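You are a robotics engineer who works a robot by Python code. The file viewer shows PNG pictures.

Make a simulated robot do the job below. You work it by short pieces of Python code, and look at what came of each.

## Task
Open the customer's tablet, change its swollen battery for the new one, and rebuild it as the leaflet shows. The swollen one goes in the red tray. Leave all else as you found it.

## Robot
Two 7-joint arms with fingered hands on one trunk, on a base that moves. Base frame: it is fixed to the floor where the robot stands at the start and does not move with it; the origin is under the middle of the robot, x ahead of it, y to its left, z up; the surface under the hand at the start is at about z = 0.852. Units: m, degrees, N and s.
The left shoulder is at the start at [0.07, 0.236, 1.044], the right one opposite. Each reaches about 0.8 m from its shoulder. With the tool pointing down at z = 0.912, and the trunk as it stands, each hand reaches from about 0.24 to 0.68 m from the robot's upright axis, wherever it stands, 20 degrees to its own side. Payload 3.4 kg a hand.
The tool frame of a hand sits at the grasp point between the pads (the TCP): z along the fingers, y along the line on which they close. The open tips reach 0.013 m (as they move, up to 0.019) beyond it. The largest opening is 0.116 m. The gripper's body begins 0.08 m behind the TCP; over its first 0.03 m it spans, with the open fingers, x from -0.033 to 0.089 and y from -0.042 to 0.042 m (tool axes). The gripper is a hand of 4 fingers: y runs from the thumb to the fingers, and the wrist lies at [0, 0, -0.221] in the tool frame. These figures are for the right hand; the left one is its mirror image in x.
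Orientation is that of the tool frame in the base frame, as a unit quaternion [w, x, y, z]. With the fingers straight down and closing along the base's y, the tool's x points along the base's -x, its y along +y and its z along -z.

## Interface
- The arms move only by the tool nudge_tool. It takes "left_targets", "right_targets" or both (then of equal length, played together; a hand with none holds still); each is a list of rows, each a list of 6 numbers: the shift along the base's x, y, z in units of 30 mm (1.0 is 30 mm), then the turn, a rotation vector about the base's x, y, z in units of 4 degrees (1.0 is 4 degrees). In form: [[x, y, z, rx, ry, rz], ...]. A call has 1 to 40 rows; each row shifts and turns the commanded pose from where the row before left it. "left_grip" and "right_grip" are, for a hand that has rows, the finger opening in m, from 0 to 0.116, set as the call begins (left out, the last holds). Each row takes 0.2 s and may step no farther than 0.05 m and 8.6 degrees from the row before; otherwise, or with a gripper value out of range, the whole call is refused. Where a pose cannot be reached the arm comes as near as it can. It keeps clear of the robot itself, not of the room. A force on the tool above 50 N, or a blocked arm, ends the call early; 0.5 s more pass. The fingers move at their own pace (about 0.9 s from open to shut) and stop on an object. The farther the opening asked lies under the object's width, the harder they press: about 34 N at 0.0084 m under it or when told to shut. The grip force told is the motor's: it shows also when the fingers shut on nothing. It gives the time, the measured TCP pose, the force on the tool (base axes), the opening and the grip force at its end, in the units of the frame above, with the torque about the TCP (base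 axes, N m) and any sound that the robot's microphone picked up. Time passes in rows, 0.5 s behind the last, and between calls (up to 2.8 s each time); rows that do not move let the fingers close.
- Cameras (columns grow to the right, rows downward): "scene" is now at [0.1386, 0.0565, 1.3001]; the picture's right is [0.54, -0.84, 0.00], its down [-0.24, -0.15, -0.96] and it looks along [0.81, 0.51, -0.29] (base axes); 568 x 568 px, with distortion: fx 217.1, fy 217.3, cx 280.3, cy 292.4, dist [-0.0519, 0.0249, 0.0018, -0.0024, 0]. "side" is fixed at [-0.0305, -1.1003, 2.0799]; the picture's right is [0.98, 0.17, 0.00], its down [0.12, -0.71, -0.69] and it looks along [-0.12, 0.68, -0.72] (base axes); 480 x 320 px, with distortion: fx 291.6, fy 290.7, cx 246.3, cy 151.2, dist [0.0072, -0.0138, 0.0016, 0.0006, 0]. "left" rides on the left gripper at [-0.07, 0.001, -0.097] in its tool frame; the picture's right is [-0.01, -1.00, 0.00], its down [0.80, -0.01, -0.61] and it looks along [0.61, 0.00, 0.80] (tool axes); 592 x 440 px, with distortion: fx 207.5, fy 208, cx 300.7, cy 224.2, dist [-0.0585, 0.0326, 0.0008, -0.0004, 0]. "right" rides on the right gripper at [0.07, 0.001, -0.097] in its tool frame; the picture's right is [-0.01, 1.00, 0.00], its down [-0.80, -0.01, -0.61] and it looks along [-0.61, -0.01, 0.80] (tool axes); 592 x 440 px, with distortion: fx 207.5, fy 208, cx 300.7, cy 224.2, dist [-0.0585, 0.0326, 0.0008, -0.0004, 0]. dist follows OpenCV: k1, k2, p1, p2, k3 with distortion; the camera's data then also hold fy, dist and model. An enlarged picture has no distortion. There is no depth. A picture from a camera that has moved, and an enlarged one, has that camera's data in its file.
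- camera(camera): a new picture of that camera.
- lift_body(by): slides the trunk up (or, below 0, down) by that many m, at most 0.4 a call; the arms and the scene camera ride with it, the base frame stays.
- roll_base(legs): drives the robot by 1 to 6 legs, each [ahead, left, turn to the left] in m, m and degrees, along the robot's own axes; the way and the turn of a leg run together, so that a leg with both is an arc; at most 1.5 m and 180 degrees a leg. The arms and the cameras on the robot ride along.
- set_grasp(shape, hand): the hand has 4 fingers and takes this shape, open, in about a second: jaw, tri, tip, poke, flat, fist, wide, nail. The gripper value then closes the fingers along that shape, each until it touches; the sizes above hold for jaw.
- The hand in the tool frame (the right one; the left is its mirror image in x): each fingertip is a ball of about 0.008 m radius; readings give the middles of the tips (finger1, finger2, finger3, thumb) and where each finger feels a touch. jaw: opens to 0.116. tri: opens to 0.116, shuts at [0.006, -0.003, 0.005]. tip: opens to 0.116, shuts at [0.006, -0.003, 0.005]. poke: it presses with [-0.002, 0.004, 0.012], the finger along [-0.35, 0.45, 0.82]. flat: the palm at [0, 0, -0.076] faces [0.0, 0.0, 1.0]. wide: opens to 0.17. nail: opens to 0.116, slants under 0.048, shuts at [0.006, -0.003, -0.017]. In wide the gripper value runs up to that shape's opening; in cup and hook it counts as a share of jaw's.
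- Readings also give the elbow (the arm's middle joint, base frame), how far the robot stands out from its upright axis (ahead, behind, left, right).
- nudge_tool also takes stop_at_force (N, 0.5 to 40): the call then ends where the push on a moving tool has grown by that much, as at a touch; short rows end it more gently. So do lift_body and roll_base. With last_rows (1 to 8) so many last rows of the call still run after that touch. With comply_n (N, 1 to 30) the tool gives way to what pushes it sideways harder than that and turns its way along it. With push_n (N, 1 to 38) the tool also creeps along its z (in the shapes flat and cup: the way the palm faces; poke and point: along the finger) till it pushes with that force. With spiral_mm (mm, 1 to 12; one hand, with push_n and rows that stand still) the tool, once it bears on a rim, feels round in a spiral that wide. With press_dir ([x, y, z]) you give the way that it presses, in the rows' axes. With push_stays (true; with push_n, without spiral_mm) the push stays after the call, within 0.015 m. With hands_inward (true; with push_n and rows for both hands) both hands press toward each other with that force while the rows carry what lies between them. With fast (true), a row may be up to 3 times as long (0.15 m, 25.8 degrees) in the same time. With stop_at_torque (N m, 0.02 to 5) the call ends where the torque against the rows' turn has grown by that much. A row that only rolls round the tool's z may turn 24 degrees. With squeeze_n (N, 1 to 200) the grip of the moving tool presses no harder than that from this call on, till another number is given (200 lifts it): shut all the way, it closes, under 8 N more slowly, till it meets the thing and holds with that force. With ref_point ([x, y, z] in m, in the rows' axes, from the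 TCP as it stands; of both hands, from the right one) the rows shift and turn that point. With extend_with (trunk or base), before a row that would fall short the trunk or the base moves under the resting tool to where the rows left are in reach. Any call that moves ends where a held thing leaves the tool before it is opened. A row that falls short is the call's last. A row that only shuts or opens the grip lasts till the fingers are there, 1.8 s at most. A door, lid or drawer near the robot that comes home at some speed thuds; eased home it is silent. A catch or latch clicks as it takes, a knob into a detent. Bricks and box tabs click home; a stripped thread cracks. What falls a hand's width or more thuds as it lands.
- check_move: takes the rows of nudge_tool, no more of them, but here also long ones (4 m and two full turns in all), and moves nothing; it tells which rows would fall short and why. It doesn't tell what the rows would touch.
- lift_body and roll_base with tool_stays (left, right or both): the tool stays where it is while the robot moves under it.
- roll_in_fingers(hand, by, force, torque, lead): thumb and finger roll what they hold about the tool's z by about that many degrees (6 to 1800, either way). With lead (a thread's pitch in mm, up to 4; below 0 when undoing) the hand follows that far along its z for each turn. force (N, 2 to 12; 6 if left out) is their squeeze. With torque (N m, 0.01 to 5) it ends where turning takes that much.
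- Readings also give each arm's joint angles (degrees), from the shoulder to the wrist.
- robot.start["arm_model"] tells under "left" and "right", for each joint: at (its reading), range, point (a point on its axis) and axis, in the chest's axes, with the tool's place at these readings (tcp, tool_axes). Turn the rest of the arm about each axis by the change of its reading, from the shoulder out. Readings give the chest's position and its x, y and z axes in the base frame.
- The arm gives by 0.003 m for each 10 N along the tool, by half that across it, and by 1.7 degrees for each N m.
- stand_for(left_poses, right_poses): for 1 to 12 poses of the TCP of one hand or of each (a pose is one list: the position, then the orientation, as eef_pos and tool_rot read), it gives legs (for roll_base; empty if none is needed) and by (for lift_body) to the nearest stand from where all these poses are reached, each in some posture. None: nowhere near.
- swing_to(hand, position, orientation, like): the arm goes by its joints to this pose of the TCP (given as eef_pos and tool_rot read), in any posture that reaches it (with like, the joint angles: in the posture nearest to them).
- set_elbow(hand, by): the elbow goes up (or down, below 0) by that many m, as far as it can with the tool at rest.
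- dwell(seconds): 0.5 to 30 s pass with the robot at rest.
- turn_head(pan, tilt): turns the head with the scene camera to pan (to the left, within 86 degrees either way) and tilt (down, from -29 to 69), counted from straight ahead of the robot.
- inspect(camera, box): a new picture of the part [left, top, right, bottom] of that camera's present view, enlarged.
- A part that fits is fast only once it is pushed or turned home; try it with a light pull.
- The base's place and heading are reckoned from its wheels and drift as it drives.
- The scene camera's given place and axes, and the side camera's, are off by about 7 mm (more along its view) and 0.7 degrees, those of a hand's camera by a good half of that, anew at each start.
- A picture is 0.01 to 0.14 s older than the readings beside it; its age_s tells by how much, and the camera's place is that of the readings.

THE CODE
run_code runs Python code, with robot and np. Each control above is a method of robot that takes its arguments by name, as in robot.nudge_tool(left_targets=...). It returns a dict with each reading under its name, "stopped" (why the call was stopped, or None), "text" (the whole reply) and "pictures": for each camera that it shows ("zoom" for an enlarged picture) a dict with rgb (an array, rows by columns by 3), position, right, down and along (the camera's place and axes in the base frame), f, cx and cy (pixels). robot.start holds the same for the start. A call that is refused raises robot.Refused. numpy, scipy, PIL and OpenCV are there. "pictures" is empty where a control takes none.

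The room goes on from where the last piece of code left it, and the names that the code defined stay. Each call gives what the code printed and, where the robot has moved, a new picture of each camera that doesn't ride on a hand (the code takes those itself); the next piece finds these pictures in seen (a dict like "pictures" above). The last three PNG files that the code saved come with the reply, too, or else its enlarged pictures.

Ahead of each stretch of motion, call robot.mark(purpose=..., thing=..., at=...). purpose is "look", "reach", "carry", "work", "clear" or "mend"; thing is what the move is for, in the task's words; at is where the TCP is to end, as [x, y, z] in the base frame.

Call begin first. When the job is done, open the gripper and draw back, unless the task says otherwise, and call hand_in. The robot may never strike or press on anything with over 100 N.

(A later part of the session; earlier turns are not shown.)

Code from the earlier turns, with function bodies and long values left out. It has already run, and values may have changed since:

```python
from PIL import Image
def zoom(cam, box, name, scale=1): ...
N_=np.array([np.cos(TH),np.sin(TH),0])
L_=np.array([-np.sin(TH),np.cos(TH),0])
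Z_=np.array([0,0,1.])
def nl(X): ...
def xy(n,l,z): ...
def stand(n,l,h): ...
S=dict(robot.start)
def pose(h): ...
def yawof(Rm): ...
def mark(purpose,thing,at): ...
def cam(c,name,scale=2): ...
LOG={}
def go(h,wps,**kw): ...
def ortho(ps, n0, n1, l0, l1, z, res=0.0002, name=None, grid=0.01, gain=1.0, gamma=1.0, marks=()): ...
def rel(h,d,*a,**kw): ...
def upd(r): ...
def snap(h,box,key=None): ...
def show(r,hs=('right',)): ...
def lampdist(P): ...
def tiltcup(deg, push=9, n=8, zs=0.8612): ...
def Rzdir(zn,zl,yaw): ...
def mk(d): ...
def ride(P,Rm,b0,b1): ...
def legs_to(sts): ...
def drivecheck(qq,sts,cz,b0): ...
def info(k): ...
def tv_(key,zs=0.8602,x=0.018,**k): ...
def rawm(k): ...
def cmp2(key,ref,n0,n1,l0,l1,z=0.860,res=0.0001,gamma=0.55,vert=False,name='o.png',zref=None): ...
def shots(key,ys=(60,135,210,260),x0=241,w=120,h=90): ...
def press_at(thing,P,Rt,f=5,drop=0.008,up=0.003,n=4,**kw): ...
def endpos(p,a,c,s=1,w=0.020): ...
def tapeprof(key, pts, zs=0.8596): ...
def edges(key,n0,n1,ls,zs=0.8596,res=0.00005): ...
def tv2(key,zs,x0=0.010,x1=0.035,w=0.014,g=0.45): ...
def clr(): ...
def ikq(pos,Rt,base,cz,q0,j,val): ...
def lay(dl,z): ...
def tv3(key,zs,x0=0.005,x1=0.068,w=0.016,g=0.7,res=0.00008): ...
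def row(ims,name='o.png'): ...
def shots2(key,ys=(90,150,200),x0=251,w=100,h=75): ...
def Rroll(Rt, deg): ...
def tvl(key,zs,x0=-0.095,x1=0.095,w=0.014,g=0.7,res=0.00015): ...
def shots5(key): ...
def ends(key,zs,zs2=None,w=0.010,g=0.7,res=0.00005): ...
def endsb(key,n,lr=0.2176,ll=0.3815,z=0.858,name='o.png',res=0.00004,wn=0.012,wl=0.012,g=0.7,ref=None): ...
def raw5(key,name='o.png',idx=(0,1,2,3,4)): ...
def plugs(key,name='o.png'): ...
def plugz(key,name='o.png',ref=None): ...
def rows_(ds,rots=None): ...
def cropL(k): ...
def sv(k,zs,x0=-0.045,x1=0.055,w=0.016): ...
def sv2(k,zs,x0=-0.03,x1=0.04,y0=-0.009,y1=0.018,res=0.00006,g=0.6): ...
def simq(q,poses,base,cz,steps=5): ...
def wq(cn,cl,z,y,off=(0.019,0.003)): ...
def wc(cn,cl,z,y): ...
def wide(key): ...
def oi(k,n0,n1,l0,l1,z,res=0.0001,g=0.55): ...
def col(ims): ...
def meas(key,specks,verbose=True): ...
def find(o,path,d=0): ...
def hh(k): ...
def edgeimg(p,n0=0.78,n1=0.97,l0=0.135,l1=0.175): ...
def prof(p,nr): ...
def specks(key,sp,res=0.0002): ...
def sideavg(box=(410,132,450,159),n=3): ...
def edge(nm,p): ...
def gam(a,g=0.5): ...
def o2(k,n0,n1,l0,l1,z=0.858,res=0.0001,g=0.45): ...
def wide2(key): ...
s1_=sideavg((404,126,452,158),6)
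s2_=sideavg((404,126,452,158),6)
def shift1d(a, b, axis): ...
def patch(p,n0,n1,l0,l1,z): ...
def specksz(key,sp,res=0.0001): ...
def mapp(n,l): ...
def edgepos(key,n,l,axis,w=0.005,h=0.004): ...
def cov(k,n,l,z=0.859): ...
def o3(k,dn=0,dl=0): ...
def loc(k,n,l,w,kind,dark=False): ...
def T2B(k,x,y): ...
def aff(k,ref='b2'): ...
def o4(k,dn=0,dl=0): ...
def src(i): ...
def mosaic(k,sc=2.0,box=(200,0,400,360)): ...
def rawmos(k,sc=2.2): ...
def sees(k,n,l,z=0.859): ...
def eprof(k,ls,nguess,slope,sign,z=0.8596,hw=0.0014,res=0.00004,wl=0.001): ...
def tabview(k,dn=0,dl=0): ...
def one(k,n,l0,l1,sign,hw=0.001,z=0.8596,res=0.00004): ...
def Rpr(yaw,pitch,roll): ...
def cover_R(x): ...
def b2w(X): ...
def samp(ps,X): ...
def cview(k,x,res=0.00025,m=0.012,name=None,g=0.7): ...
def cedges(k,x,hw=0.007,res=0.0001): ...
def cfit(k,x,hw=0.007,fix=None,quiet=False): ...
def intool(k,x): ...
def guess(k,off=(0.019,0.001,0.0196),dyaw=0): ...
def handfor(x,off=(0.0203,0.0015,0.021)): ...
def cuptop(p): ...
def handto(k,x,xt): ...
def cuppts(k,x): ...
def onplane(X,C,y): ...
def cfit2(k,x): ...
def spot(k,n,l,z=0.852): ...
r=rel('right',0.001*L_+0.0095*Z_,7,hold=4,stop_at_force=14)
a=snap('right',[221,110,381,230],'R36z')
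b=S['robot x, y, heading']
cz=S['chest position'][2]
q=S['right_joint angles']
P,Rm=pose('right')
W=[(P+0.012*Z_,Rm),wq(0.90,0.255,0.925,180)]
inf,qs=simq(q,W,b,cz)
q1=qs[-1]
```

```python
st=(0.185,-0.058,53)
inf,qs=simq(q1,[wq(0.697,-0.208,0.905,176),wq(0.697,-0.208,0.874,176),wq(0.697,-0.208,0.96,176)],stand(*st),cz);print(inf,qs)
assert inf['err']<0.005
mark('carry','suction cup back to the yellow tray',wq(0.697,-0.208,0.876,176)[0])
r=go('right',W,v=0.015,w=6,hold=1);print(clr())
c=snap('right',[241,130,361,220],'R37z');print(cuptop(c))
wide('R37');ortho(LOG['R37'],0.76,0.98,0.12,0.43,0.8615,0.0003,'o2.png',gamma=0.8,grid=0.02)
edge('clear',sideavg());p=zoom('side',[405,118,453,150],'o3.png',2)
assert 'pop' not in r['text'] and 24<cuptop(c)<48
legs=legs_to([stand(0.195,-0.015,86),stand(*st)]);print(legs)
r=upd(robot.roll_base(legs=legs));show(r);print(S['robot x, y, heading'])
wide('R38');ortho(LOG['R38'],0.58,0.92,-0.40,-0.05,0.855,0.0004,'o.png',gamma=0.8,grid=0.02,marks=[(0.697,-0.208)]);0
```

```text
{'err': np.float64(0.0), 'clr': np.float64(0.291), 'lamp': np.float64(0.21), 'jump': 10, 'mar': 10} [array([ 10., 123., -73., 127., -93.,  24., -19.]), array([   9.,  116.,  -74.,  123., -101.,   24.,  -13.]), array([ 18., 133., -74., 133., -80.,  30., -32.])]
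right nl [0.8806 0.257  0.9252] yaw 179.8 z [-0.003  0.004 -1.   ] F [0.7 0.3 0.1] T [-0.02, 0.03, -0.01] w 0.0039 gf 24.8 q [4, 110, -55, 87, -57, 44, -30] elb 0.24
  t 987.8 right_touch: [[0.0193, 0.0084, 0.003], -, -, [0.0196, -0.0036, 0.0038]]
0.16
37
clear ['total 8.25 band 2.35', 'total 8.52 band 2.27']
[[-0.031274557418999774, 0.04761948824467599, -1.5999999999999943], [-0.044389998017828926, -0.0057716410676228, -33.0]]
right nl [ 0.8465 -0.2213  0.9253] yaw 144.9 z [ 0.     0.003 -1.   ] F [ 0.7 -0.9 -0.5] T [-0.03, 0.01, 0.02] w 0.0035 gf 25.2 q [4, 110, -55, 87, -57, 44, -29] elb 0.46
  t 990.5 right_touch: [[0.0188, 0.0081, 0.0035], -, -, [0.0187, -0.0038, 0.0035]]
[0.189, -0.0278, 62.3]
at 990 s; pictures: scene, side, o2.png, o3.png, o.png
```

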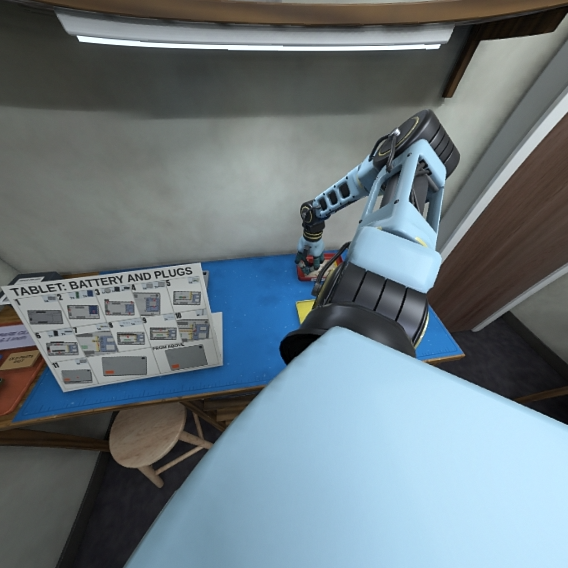

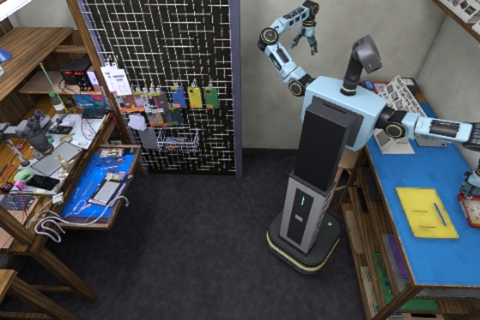

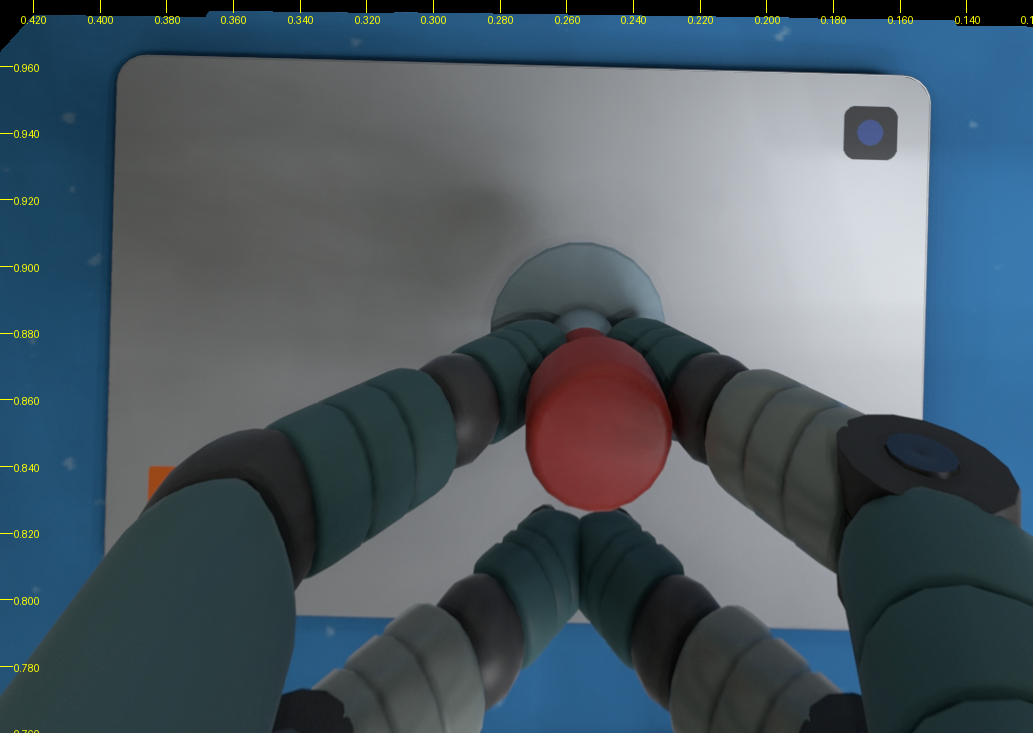

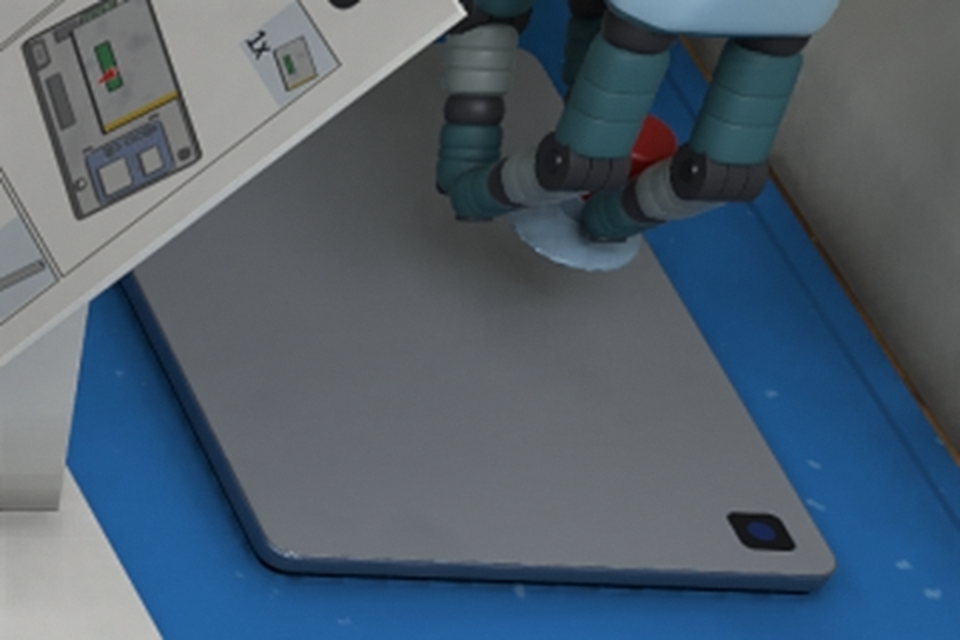

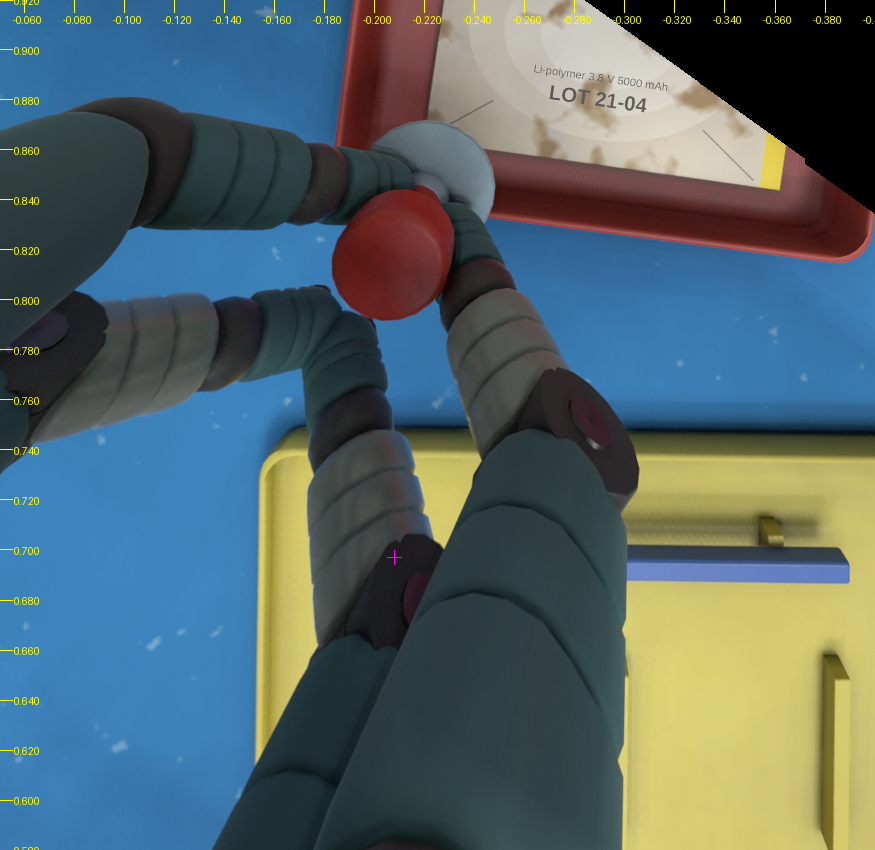

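```python
b=S['robot x, y, heading'];cz=S['chest position'][2];q=S['right_joint angles']
W=[wq(0.76,-0.215,0.918,165,off=(0.0195,0.002)),wq(0.697,-0.206,0.890,177,off=(0.0195,0.002))]
inf,qs=simq(q,W,b,cz);print(inf,qs);assert inf['err']<0.005
r=go('right',W,v=0.025,w=5,hold=1)
wide('R39')
a=o2('R39',0.60,0.78,-0.32,-0.12,z=0.855,res=0.0003,g=0.8)
c=o2('cup1',0.60,0.78,-0.32,-0.12,z=0.855,res=0.0003,g=0.8)
row([a,c],'o2.png');p=zoom('side',[385,165,480,228],'o3.png',2);Image.new('RGB',(8,8)).save('o.png')
```

```text
{'err': np.float64(0.0), 'clr': np.float64(0.29), 'lamp': np.float64(0.199), 'jump': 17, 'mar': 18} [array([  4., 122., -63., 114., -68.,  28., -32.]), array([ -3., 122., -65., 125., -94.,  19., -16.])]
right nl [ 0.6772 -0.204   0.8907] yaw 177.1 z [-0.002  0.006 -1.   ] F [0.  0.2 0. ] T [0.0, 0.01, 0.03] w 0.0035 gf 24.8 q [-8, 123, -62, 125, -91, 13, -17] elb 0.46
  t 993.4 right_touch: [[0.0192, 0.0079, 0.003], -, -, [0.0194, -0.0034, 0.0042]]
at 993 s; pictures: scene, side, o2.png, o3.png, o.png
```

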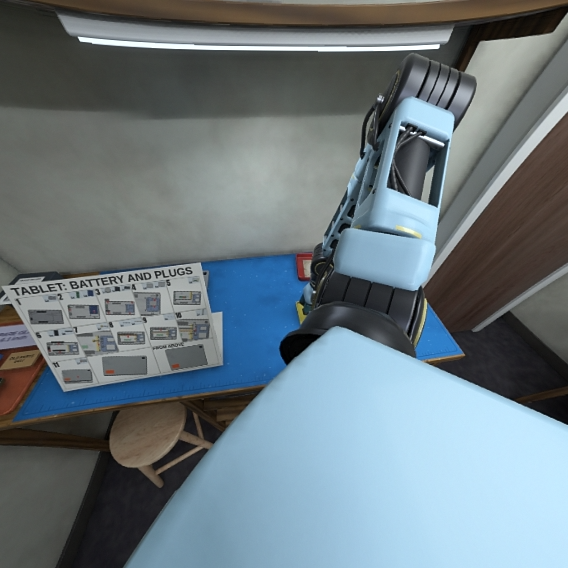

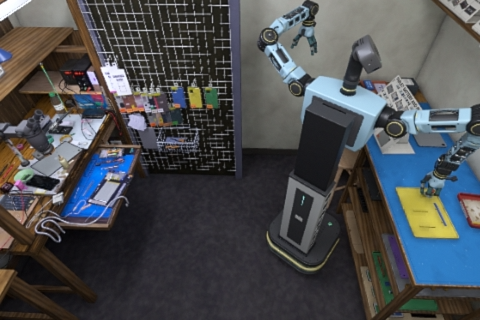

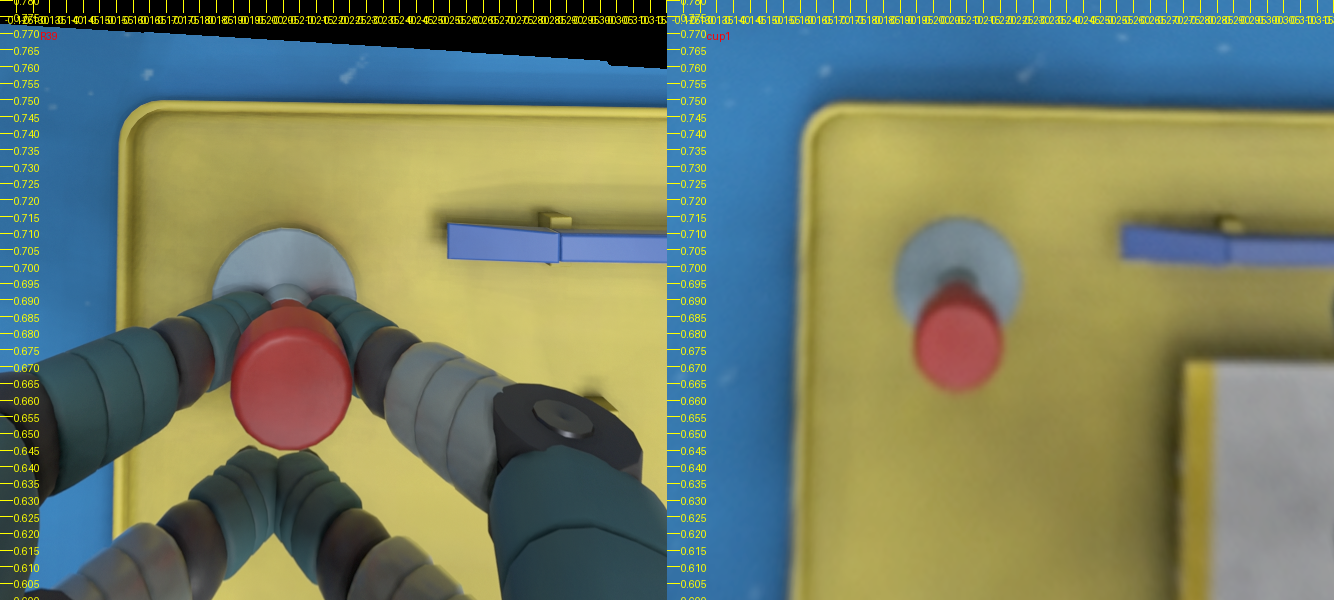

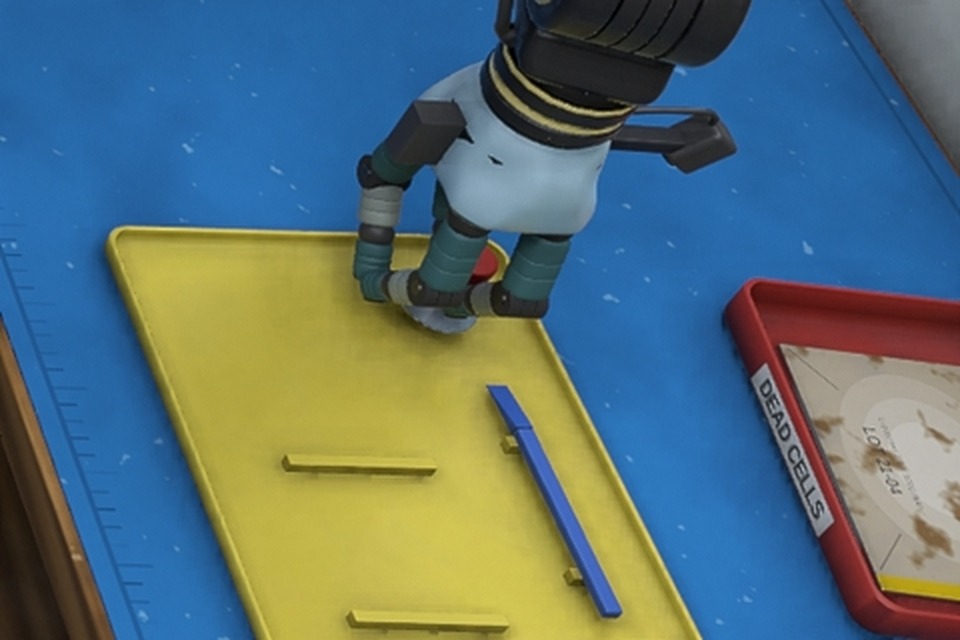

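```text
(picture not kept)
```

```python
r=rel('right',[0,0,-0.008],2)
r=rel('right',[0,0,-0.012],8,stop_at_force=1.3)
P,Rm=pose('right');print(nl(P))
assert r['stopped'] and P[2]<0.880
mark('clear','suction cup',P+0.10*Z_)
r=upd(robot.nudge_tool(right_targets=[[0]*6]*2,right_grip=0.042));show(r)
a=snap('right',[241,130,361,220],'R40z')
r=go('right',[(P+0.045*Z_,Rm)],v=0.014,stop_at_force=4)
r=go('right',[(P+0.105*Z_+0.015*N_,Rm)],v=0.02,grip=0.10,hold=2)
print(clr(),lampdist(np.array(S['right_elbow'])))
wide('R41')
row([o2('R41',0.60,0.78,-0.32,-0.12,z=0.855,res=0.0003,g=0.8),c],'o2.png');p=zoom('side',[385,165,480,243],'o3.png',2)
p=zoom('side',[395,112,467,160],'o.png',2);edge('final',sideavg())
```

```text
right nl [ 0.6791 -0.2043  0.8832] yaw 177.1 z [-0.003  0.003 -1.   ] F [-0.1 -0.3  0.6] T [0.03, -0.01, 0.02] w 0.0027 gf 25.0 q [-9, 122, -62, 124, -94, 13, -15] elb 0.46
  t 994.1 right_touch: [[0.0188, 0.0056, 0.0039], -, -, [0.0192, -0.0045, 0.004]]
right nl [ 0.6768 -0.2051  0.8758] yaw 177.1 z [-0.002  0.004 -1.   ] F [ 0.7 -0.  -0.3] T [0.05, 0.01, 0.0] w 0.003 gf 25.2 q [-9, 120, -62, 123, -97, 14, -12] elb 0.46
  t 996.0 right_touch: [[0.019, 0.007, 0.0036], -, -, [0.019, -0.0044, 0.0041]] | stopped in row 7 (right hand): the force on the tool changed by as much as was asked
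[ 0.6768 -0.2051  0.8758]
right nl [ 0.6773 -0.205   0.8772] yaw 177.1 z [-0.002  0.005 -1.   ] F [-0.4 -0.1 -0.8] T [0.02, 0.0, 0.0] w 0.0425 gf 0.1 q [-9, 120, -62, 123, -97, 14, -12] elb 0.46
  t 997.4 right_mean force: [0.31, 0.2, 0.2]
right nl [ 0.6772 -0.2058  0.9201] yaw 177.1 z [-0.001  0.006 -1.   ] F [-0.8  0.4  0.8] T [0.0, 0.02, -0.03] w 0.0425 gf 0.1 q [-2, 129, -65, 128, -80, 16, -29] elb 0.48
  t 999.8 
right nl [ 0.6918 -0.2036  0.9794] yaw 177.1 z [-0.002 -0.005 -1.   ] F [0.5 0.3 0.9] T [-0.01, 0.0, 0.03] w 0.1001 gf 0.1 q [11, 138, -68, 130, -65, 29, -44] elb 0.53
  t 1001.1 right_mean force: [-0.34, -0.34, 1.04]
0.292 0.2457851870177982
final ['total 8.30 band 2.40', 'total 8.50 band 2.28']
at 1001 s; pictures: scene, side, o2.png, o3.png, o.png
```

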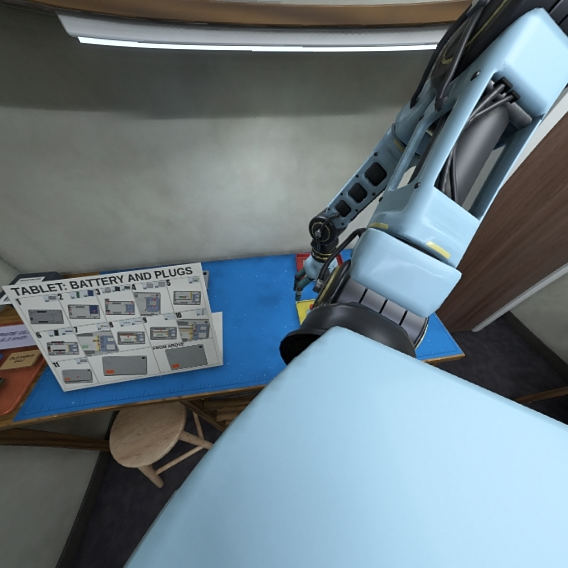

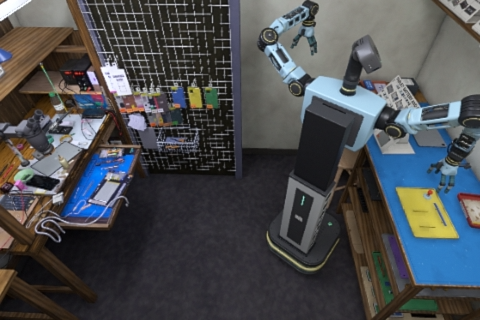

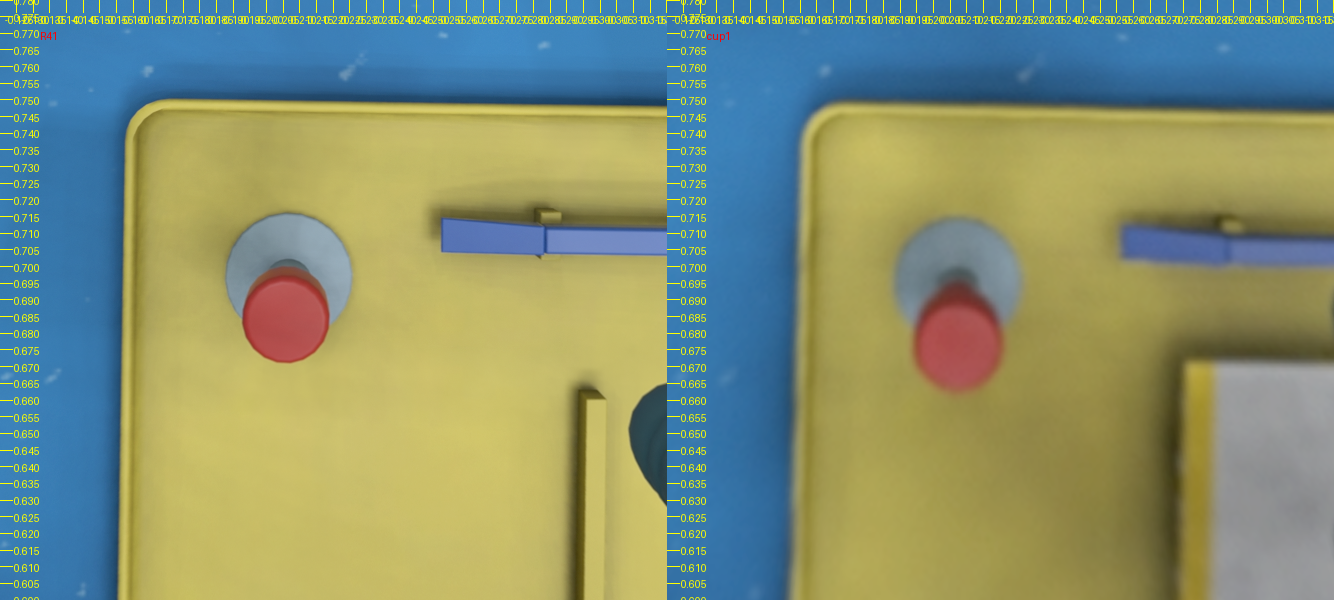

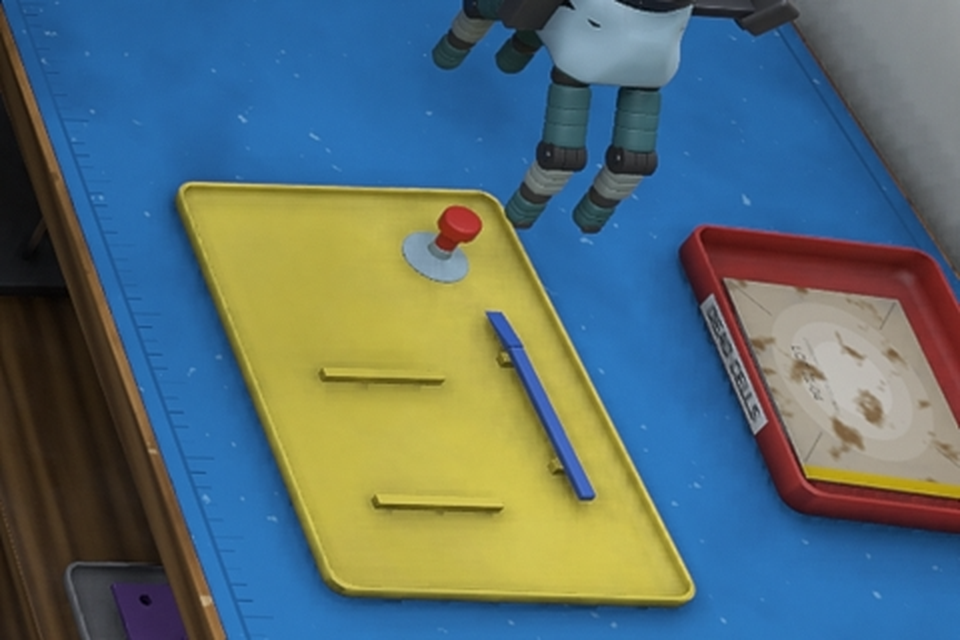

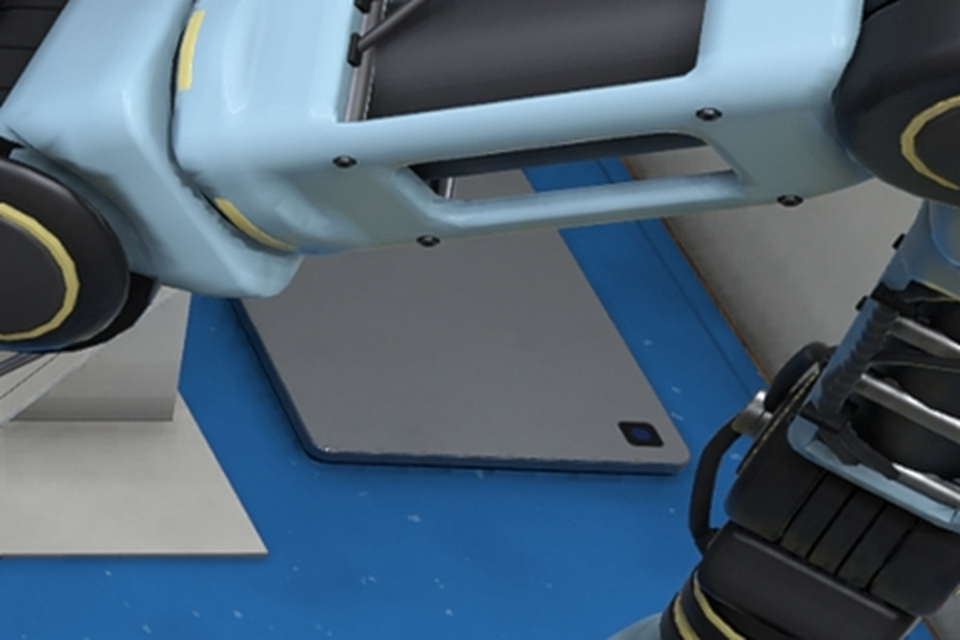

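```python
sN=sideavg((404,126,452,158),6)
def shifts(ref,cur,nm):
    o=[]
    for l in (0.17,0.20,0.23): o.append(-shift1d(patch([ref],0.800,0.816,l,l+0.025,0.853),patch([cur],0.800,0.816,l,l+0.025,0.853),0)*0.1)
    for n in (0.815,0.85,0.885,0.92): o.append(-shift1d(patch([ref],n,n+0.03,0.152,0.168,0.853),patch([cur],n,n+0.03,0.152,0.168,0.853),1)*0.1)
    for l in (0.17,0.20,0.23): o.append(-shift1d(patch([ref],0.965,0.985,l,l+0.025,0.853),patch([cur],0.965,0.985,l,l+0.025,0.853),0)*0.1)
    print(nm,'near',np.round(o[:3],2),'right',np.round(o[3:7],2),'far',np.round(o[7:],2))
shifts(s2_,s1_,'old popped - old snapped');shifts(s2_,sN,'now        - old snapped')
edge('old popped',s1_);edge('old snapped',s2_);edge('now',sN)
col([Image.fromarray(p_['rgb'][170:310,60:450]).resize((1170,420),Image.LANCZOS) for p_ in (s2_,s1_,sN)]).save('o2.png')
print(S.get('heard'))
cam('side','o3.png',2);cam('left','o.png',1)
print(S['left_gripper_width'],S['right_gripper_width'],nl(np.array(S['left_eef_pos'])))
```

```text
old popped - old snapped near [0.43 0.17 0.44] right [ 0.27  0.22  0.09 -0.02] far [-0.11 -0.19 -0.19]
now        - old snapped near [-0.06 -0.13  0.14] right [0.07 0.12 0.08 0.06] far [0.25 0.22 0.07]
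old popped ['total 8.16 band 2.32', 'total 8.45 band 2.34']
old snapped ['total 8.10 band 2.29', 'total 8.42 band 2.34']
now ['total 8.19 band 2.33', 'total 8.44 band 2.34']
snap
0.116 0.1001 [0.0922 0.4991 1.2903]
at 1001 s; pictures: o2.png, o3.png, o.png
```

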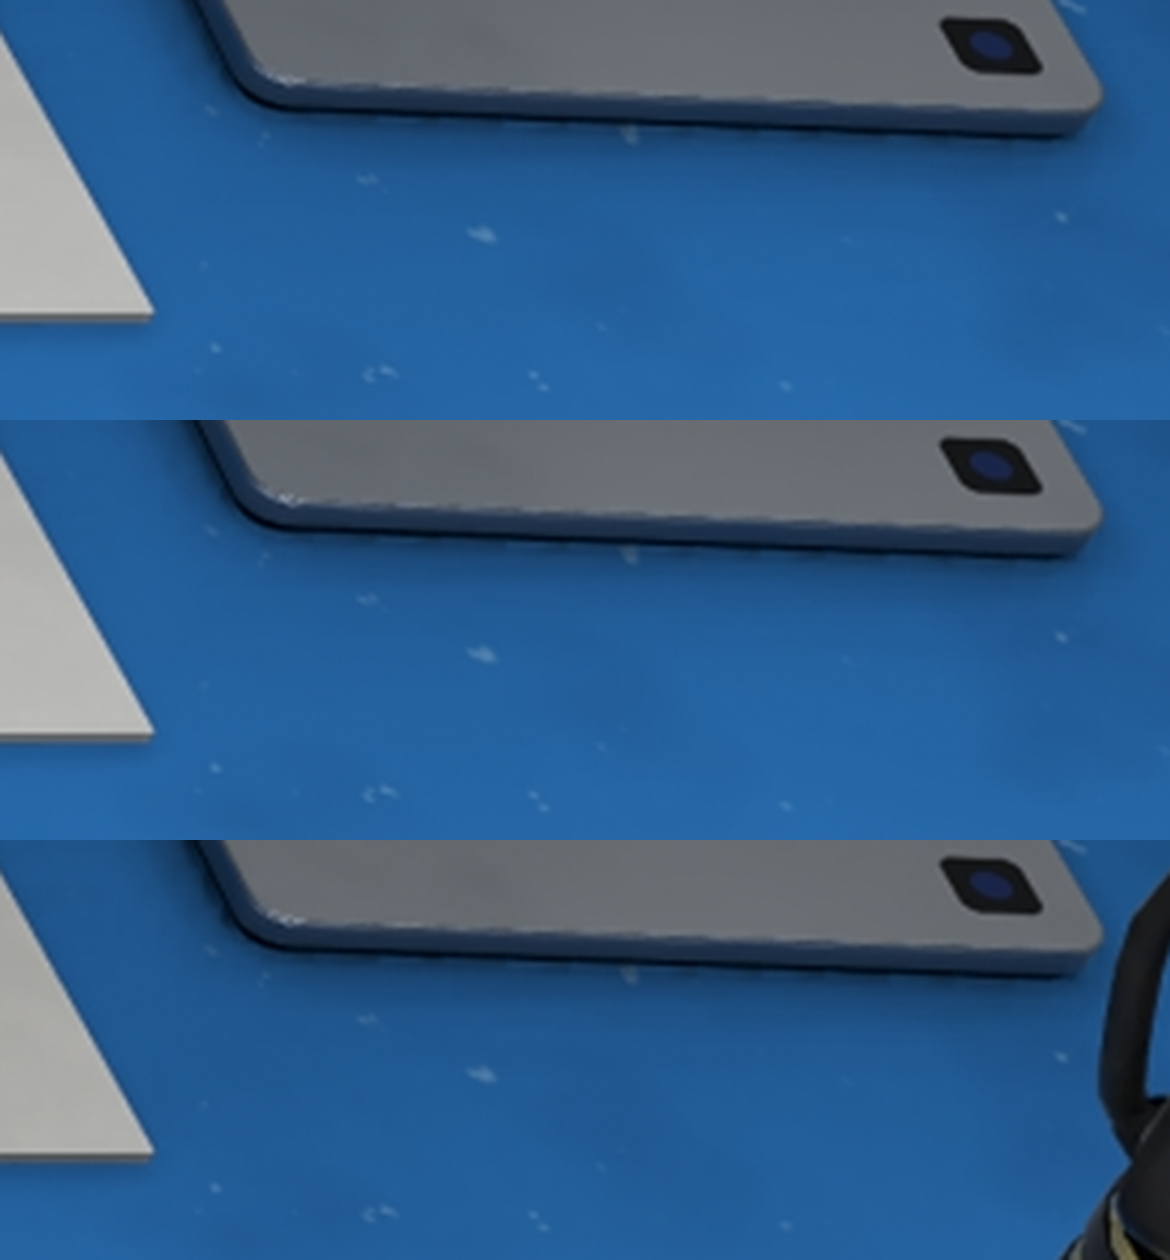

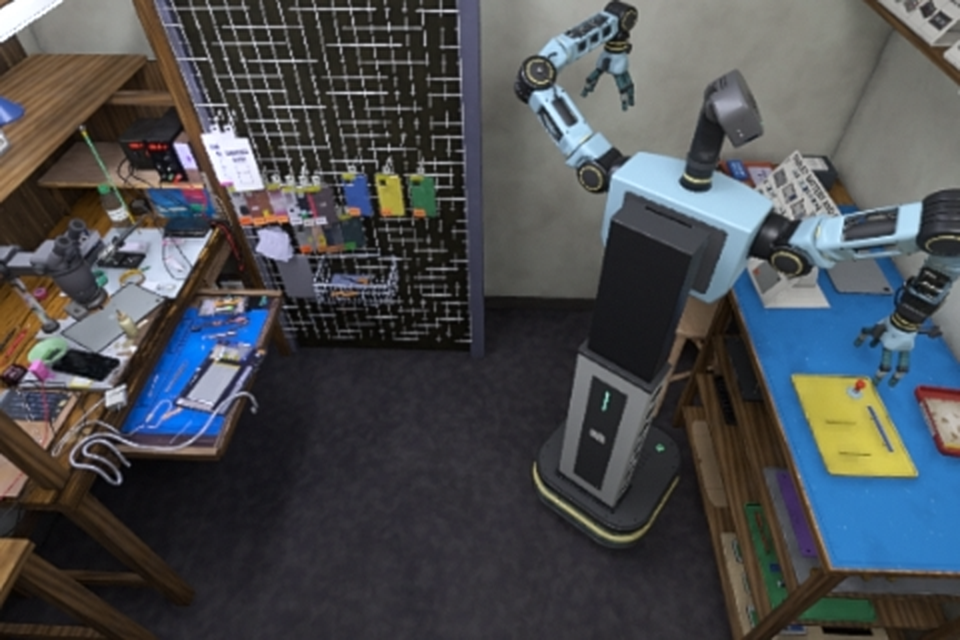

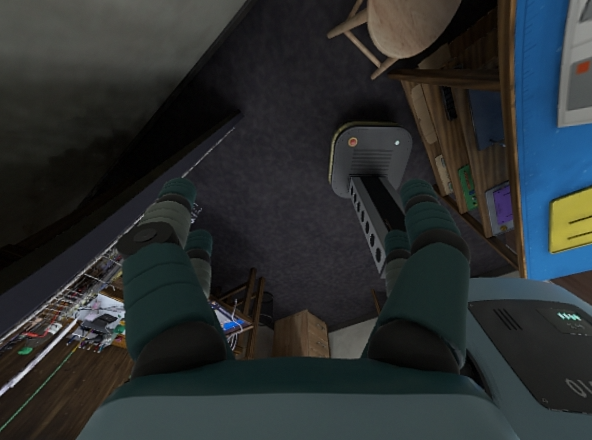

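Request:
hand_in()

```text
Handed in.
```

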